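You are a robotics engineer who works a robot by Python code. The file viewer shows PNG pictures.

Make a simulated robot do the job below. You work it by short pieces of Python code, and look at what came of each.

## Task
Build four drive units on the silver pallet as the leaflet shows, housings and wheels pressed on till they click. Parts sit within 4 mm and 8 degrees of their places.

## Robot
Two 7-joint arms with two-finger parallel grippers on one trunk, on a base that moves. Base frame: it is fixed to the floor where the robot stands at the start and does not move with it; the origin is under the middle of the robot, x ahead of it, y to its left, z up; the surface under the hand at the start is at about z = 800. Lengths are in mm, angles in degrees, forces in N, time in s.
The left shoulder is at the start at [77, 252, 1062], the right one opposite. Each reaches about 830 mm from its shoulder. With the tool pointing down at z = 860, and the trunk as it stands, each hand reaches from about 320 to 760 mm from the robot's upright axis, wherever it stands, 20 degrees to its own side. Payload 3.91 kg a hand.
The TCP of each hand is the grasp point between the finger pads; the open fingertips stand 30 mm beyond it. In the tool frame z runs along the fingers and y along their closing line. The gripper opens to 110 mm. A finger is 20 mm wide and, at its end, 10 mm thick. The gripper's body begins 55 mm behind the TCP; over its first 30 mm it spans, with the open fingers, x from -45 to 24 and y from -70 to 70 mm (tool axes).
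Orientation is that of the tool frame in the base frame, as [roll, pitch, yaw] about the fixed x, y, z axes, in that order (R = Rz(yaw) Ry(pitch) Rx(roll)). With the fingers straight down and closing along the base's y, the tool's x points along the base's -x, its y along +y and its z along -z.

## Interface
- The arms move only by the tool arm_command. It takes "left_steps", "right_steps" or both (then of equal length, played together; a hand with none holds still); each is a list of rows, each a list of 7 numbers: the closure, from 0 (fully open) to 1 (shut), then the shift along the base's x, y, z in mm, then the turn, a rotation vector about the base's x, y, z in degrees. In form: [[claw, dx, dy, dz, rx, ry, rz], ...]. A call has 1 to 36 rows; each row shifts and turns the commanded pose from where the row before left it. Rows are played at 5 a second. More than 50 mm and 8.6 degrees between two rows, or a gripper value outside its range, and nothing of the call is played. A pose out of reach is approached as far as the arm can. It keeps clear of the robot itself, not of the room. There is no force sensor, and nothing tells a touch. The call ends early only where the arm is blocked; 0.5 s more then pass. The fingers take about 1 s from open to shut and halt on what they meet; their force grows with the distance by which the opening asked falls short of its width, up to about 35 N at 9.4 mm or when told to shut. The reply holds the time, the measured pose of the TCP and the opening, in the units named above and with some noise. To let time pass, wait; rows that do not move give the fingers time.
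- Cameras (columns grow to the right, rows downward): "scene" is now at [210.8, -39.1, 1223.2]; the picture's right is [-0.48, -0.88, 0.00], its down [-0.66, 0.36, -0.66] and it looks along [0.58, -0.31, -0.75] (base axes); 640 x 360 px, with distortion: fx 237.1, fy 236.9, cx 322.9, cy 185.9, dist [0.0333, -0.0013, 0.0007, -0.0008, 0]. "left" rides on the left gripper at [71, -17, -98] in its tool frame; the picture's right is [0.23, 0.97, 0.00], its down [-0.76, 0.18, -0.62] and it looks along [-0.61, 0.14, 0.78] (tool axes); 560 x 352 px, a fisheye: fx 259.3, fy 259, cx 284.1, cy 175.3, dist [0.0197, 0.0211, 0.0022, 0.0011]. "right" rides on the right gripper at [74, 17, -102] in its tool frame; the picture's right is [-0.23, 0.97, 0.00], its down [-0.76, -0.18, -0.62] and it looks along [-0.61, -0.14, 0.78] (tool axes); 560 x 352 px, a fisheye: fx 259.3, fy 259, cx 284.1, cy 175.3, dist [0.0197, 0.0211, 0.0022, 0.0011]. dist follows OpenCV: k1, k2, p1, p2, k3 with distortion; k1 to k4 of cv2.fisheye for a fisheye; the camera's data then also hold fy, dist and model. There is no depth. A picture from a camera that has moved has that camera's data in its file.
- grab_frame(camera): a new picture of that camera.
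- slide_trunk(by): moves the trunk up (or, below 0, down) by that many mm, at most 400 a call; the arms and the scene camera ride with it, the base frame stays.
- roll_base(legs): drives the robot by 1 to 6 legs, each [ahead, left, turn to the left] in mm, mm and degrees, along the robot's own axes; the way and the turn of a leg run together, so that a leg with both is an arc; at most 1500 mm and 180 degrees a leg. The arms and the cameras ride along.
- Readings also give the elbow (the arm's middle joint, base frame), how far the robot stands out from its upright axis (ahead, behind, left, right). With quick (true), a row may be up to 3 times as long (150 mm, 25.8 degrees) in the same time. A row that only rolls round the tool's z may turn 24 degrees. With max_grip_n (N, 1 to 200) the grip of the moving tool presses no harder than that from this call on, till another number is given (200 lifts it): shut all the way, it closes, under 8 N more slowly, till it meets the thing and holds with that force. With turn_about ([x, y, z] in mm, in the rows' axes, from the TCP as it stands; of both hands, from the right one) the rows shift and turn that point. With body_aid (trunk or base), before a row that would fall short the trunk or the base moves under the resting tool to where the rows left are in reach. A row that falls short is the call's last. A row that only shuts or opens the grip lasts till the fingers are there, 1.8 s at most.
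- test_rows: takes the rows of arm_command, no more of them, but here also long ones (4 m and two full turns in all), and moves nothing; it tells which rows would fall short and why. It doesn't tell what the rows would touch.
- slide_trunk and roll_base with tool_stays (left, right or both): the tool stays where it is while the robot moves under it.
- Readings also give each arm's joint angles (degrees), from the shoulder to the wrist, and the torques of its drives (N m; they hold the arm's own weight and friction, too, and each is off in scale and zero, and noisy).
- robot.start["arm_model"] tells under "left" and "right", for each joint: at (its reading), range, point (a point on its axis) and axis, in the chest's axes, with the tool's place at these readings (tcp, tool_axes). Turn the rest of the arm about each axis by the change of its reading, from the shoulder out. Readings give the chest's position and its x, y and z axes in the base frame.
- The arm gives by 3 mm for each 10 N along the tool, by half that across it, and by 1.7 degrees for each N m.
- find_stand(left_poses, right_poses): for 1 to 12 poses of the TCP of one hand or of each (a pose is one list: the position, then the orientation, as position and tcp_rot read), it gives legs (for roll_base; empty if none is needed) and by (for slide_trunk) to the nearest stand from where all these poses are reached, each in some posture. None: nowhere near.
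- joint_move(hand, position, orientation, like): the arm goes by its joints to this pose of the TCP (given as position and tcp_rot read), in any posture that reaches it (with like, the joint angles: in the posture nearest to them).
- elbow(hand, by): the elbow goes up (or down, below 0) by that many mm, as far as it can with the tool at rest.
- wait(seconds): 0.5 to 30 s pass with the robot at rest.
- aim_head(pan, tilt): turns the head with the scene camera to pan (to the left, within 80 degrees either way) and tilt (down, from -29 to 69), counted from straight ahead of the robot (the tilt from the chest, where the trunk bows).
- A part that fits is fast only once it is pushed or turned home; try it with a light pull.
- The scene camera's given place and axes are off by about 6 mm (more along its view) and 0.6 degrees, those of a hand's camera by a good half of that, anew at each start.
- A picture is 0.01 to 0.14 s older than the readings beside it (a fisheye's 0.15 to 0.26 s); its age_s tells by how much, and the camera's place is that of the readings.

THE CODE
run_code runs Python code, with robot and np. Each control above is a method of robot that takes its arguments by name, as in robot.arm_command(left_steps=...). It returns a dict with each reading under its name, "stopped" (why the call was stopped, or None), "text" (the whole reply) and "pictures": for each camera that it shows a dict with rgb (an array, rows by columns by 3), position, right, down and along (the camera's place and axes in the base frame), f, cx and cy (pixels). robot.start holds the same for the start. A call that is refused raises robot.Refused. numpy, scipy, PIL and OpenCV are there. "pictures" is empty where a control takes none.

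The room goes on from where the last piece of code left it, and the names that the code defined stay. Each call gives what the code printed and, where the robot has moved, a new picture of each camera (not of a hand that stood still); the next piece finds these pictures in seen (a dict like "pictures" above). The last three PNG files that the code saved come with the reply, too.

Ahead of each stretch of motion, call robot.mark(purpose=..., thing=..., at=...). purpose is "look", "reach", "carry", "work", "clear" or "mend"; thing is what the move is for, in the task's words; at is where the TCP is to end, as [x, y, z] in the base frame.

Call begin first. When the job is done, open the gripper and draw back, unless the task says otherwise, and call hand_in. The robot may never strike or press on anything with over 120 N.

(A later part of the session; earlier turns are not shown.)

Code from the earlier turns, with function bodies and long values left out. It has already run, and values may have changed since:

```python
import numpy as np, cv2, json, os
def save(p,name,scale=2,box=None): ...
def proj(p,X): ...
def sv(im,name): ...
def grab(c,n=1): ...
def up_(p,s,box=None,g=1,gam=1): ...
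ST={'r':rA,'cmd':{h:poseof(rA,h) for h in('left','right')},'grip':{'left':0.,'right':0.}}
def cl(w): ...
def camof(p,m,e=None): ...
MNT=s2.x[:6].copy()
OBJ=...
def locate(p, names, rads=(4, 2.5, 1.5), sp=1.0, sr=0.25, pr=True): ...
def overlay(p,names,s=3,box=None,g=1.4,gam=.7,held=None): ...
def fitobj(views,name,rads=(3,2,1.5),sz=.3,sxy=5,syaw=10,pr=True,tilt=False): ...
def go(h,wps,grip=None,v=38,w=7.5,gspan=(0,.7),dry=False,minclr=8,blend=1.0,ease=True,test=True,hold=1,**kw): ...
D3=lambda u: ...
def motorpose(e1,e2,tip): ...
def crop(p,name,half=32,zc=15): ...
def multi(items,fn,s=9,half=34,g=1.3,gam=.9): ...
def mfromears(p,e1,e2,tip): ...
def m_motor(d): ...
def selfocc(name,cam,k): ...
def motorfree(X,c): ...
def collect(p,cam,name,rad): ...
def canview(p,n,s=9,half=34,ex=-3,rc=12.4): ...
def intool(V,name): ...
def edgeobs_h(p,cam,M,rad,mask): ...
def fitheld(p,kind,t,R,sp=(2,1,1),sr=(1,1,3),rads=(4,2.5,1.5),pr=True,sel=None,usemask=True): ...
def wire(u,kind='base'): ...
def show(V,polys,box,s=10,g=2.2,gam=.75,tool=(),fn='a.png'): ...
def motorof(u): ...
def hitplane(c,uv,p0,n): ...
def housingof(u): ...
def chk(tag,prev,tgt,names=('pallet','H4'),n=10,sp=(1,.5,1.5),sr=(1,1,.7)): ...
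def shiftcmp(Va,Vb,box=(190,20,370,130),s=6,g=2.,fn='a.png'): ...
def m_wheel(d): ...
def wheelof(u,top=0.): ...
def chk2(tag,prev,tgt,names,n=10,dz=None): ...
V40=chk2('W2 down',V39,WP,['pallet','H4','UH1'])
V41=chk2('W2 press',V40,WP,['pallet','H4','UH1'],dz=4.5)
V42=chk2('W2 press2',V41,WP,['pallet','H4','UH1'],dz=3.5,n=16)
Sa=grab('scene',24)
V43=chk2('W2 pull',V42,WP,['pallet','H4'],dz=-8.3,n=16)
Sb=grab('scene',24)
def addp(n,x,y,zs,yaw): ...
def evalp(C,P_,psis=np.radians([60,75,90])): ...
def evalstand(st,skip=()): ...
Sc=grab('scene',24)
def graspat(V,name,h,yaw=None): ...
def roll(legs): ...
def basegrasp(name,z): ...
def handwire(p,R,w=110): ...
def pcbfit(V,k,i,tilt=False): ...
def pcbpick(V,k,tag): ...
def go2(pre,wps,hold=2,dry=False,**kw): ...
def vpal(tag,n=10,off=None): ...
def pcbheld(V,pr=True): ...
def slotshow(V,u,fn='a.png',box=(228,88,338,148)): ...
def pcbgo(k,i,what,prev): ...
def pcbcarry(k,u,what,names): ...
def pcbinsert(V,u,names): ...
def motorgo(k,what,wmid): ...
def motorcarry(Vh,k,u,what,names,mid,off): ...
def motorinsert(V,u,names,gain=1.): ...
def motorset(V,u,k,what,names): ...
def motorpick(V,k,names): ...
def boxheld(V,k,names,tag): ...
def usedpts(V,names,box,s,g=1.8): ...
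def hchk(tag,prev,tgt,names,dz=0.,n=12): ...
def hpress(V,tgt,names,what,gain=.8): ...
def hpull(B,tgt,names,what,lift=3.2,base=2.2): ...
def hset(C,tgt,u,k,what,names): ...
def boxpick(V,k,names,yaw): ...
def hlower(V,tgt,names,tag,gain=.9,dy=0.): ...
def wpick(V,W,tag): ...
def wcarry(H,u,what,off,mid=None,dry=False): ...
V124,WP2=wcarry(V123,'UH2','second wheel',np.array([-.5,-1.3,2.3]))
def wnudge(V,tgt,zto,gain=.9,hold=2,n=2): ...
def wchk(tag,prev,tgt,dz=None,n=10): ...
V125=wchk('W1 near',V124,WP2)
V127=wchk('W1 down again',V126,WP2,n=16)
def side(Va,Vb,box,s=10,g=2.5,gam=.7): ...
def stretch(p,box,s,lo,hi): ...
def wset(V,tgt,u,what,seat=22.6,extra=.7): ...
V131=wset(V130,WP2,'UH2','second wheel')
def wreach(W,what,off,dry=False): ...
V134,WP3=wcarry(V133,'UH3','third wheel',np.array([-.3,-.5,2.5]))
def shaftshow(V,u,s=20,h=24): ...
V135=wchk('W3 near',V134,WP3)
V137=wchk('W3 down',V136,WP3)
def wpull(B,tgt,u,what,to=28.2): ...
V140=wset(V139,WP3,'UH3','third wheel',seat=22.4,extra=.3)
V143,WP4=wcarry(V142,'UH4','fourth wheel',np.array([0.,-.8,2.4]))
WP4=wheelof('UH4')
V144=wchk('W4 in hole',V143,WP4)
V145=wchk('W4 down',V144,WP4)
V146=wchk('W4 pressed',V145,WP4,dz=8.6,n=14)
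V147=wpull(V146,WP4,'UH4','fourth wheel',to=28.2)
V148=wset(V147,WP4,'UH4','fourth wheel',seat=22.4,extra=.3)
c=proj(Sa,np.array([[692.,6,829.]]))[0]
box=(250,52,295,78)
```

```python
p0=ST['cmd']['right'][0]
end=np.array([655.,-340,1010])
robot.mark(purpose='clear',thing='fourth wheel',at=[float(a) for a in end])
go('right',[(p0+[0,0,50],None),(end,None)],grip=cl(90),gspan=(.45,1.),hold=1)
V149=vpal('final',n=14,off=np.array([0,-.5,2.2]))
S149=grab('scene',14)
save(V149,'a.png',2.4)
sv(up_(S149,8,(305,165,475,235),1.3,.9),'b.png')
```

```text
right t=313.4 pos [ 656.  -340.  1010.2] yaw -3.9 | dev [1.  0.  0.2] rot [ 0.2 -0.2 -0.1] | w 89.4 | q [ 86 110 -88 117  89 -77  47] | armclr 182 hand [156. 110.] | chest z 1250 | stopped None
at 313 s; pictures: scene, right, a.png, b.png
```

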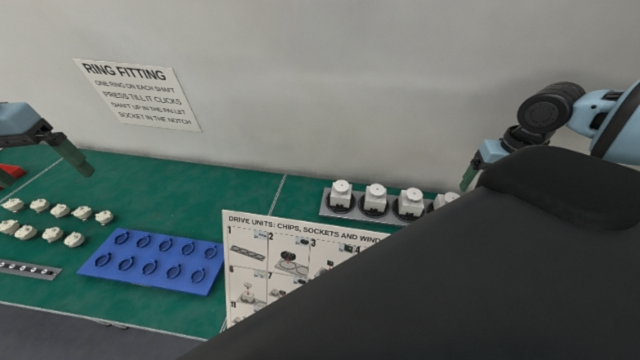

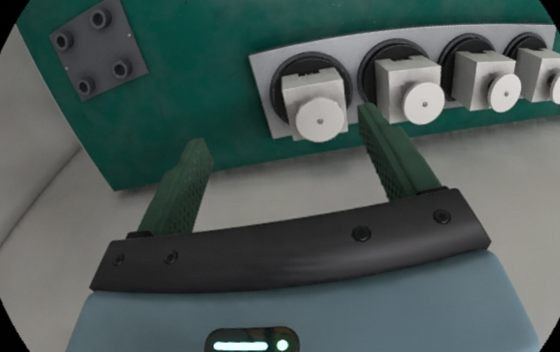

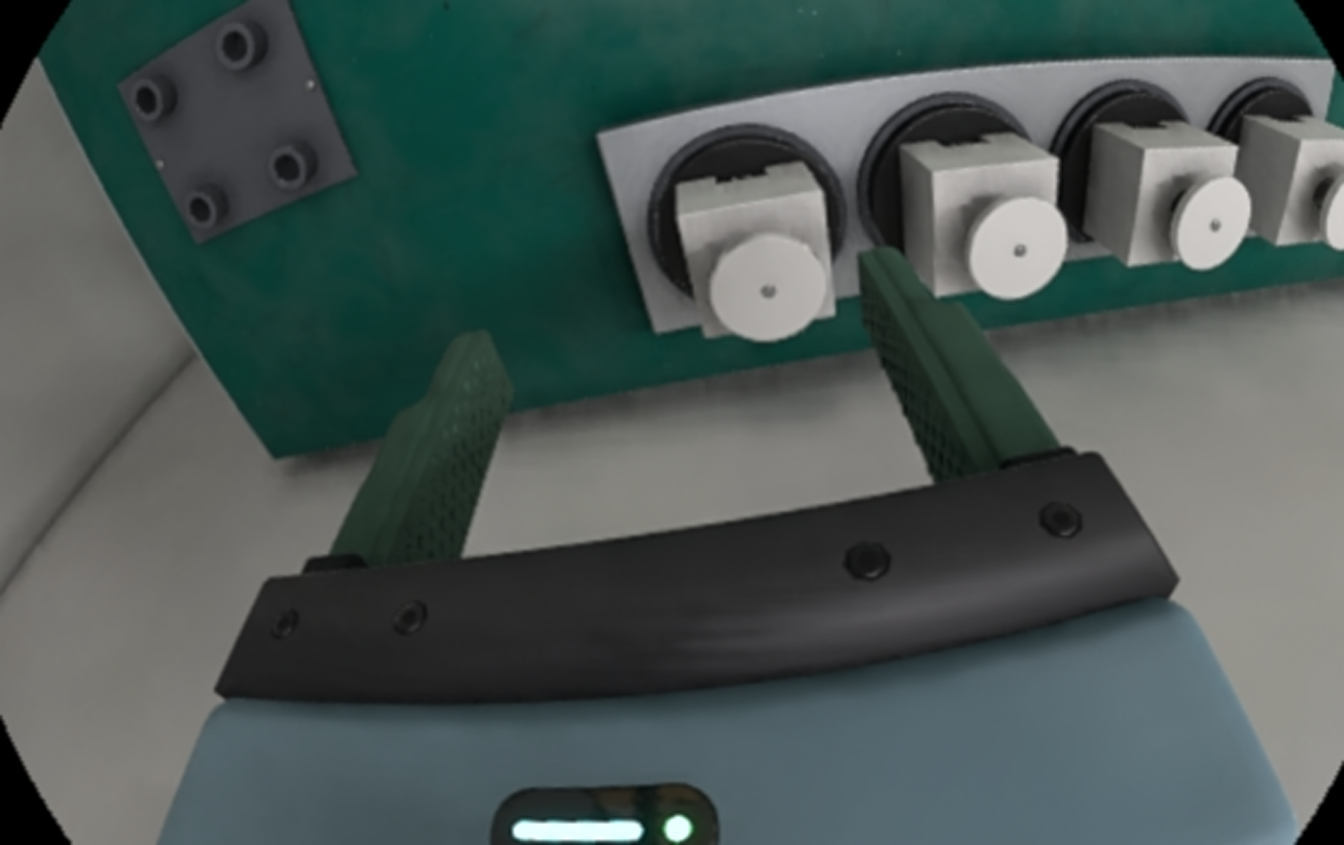

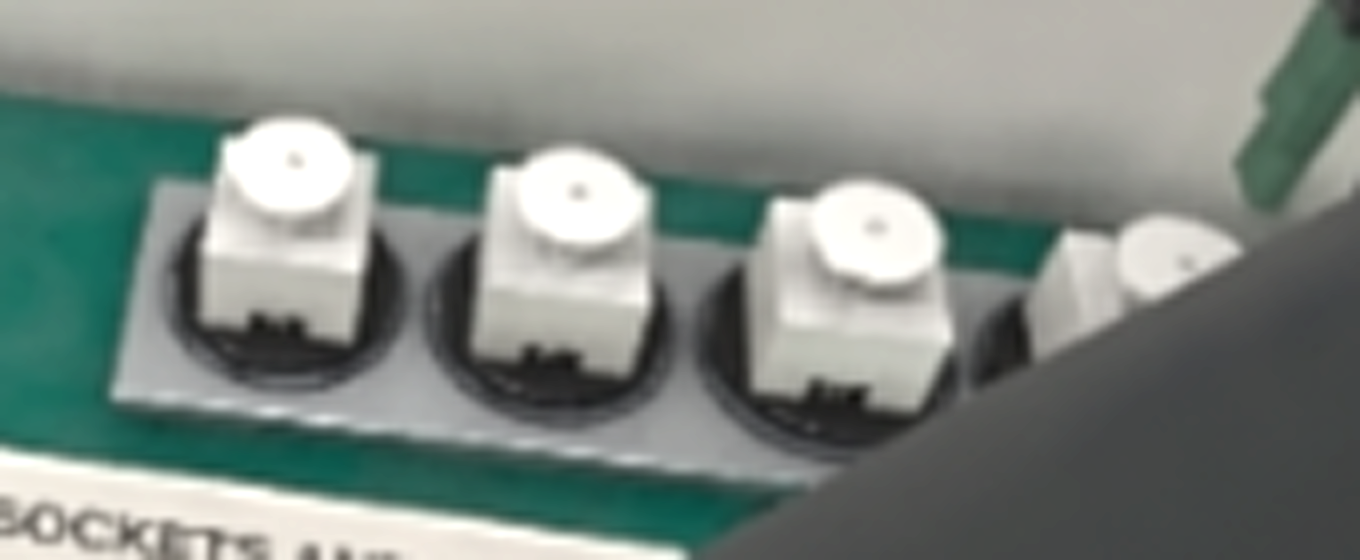

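```python
locate(V149,['pallet','UH2','UH3','UH4'],sp=3,sr=.3,rads=(5,3,2,1.5))
for u in '1234':
    fitobj([V149],'UH'+u,sz=2,tilt=True,pr=True)
    if u!='1': fitobj([V149],'UW'+u,sz=2,syaw=.01,pr=True)
    print('   unit',u,'housing - base',(OBJ['UH'+u]['pose']-OBJ['U'+u]['pose']).round(1))
print(ST['r']['left_grip_width'],ST['r']['right_grip_width'])
```

```text
final e [ 1.47 -0.53 -1.24  0.19 -0.32 -0.02] n 289 res 0.16 true [ 655.3 -338.4 1007.4] cmd-true [-0.3 -1.6  2.6] [-0.19  0.37  0.07]
UH1 [721.97   3.81 824.02  -4.79] moved [ 0.04 -0.11  0.13 -0.19] tilt [-0.21  0.32] n 42 res 0.16
   unit 1 housing - base [ 0.6 -0.  12.3 -0.3]
UH2 [ 715.46 -102.1   823.88   -5.02] moved [ 0.14  0.04 -0.45 -0.08] tilt [-0.35  0.11] n 71 res 0.14
UW2 [ 715.22 -101.63  890.21   -3.31] moved [-0.16 -0.47  0.49 -0.  ] tilt [0. 0.] n 46 res 0.08
   unit 2 housing - base [ 0.1 -0.2 12.2 -1.4]
UH3 [ 708.32 -208.02  824.6    -4.4 ] moved [-0.15 -0.38  0.3  -0.28] tilt [-0.16 -0.02] n 50 res 0.17
UW3 [ 712.12 -204.16  885.11   -3.76] moved [ 3.83  3.17 -4.89 -0.  ] tilt [0. 0.] n 48 res 0.75
   unit 3 housing - base [ 1.  -0.2 12.9 -0.7]
UH4 [ 700.99 -313.93  825.17   -4.64] moved [-0.35  0.02  1.21 -0.04] tilt [-0.   -0.06] n 52 res 0.14
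UW4 [ 703.05 -313.39  887.1    -3.57] moved [ 1.47  0.28 -1.68  0.  ] tilt [0. 0.] n 48 res 0.21
   unit 4 housing - base [ 0.1  0.1 13.5 -1.2]
109.9 89.4
at 313 s; pictures: none, as the robot has not moved
```

```python
for u,xy in (('1',(721.8,4.0)),('2',(715.4,-101.6)),('3',(708.4,-207.5)),('4',(701.3,-313.8))):
    OBJ['UW'+u]['pose'][:3]=[*xy,889.9]
im=overlay(V149,['UW2','UW3','UW4'],s=5,box=(270,40,540,160),g=1.)
cam=camof(V149,MNT,V149['e'])
g=V149['rgb'].mean(2)
for u in '234':
    c=proj(cam,OBJ['UW'+u]['pose'][None,:3])[0];x,y=int(round(c[0])),int(round(c[1]));w=g[y-6:y+7,x-6:x+7];m=np.clip(np.median(w)-w-12,0,None)
    yy,xx=np.mgrid[y-6:y+7,x-6:x+7];print(u,'centre mark off by px',(np.array([(m*xx).sum(),(m*yy).sum()])/m.sum()-c).round(2))
sv(im,'a.png')
```

```text
2 centre mark off by px [0.34 0.35]
3 centre mark off by px [0.1  0.42]
4 centre mark off by px [ 0.16 -0.07]
at 313 s; pictures: a.png
```

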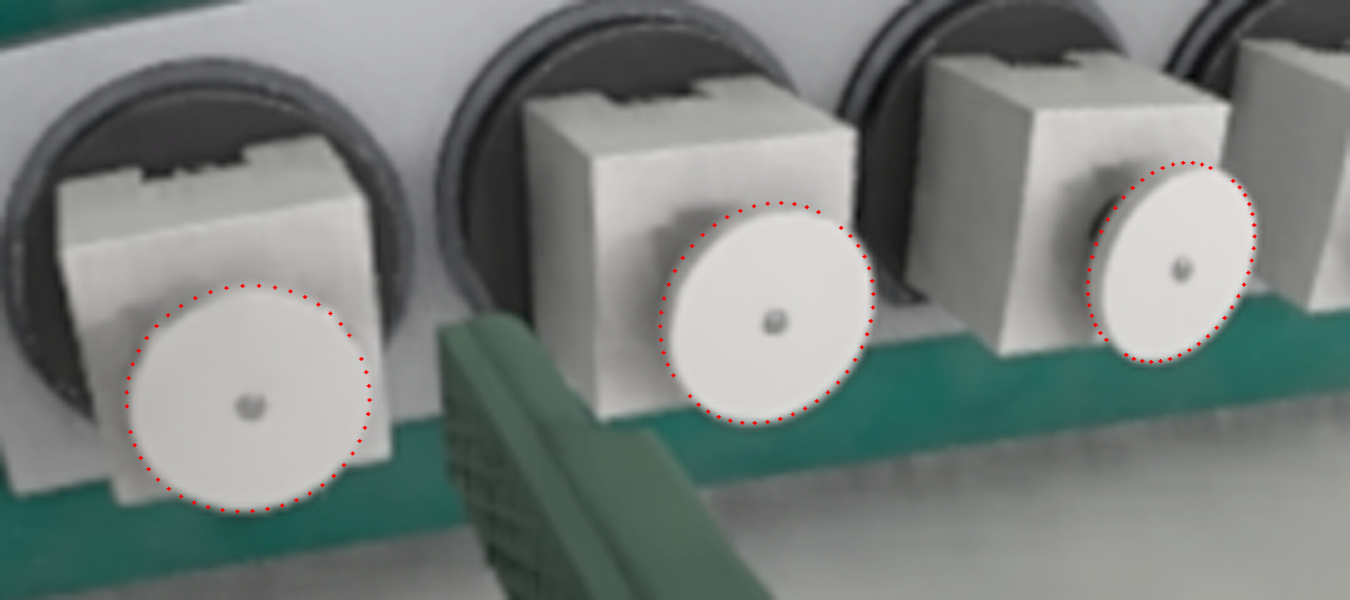

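Request:
hand_in()

```text
Handed in.
```

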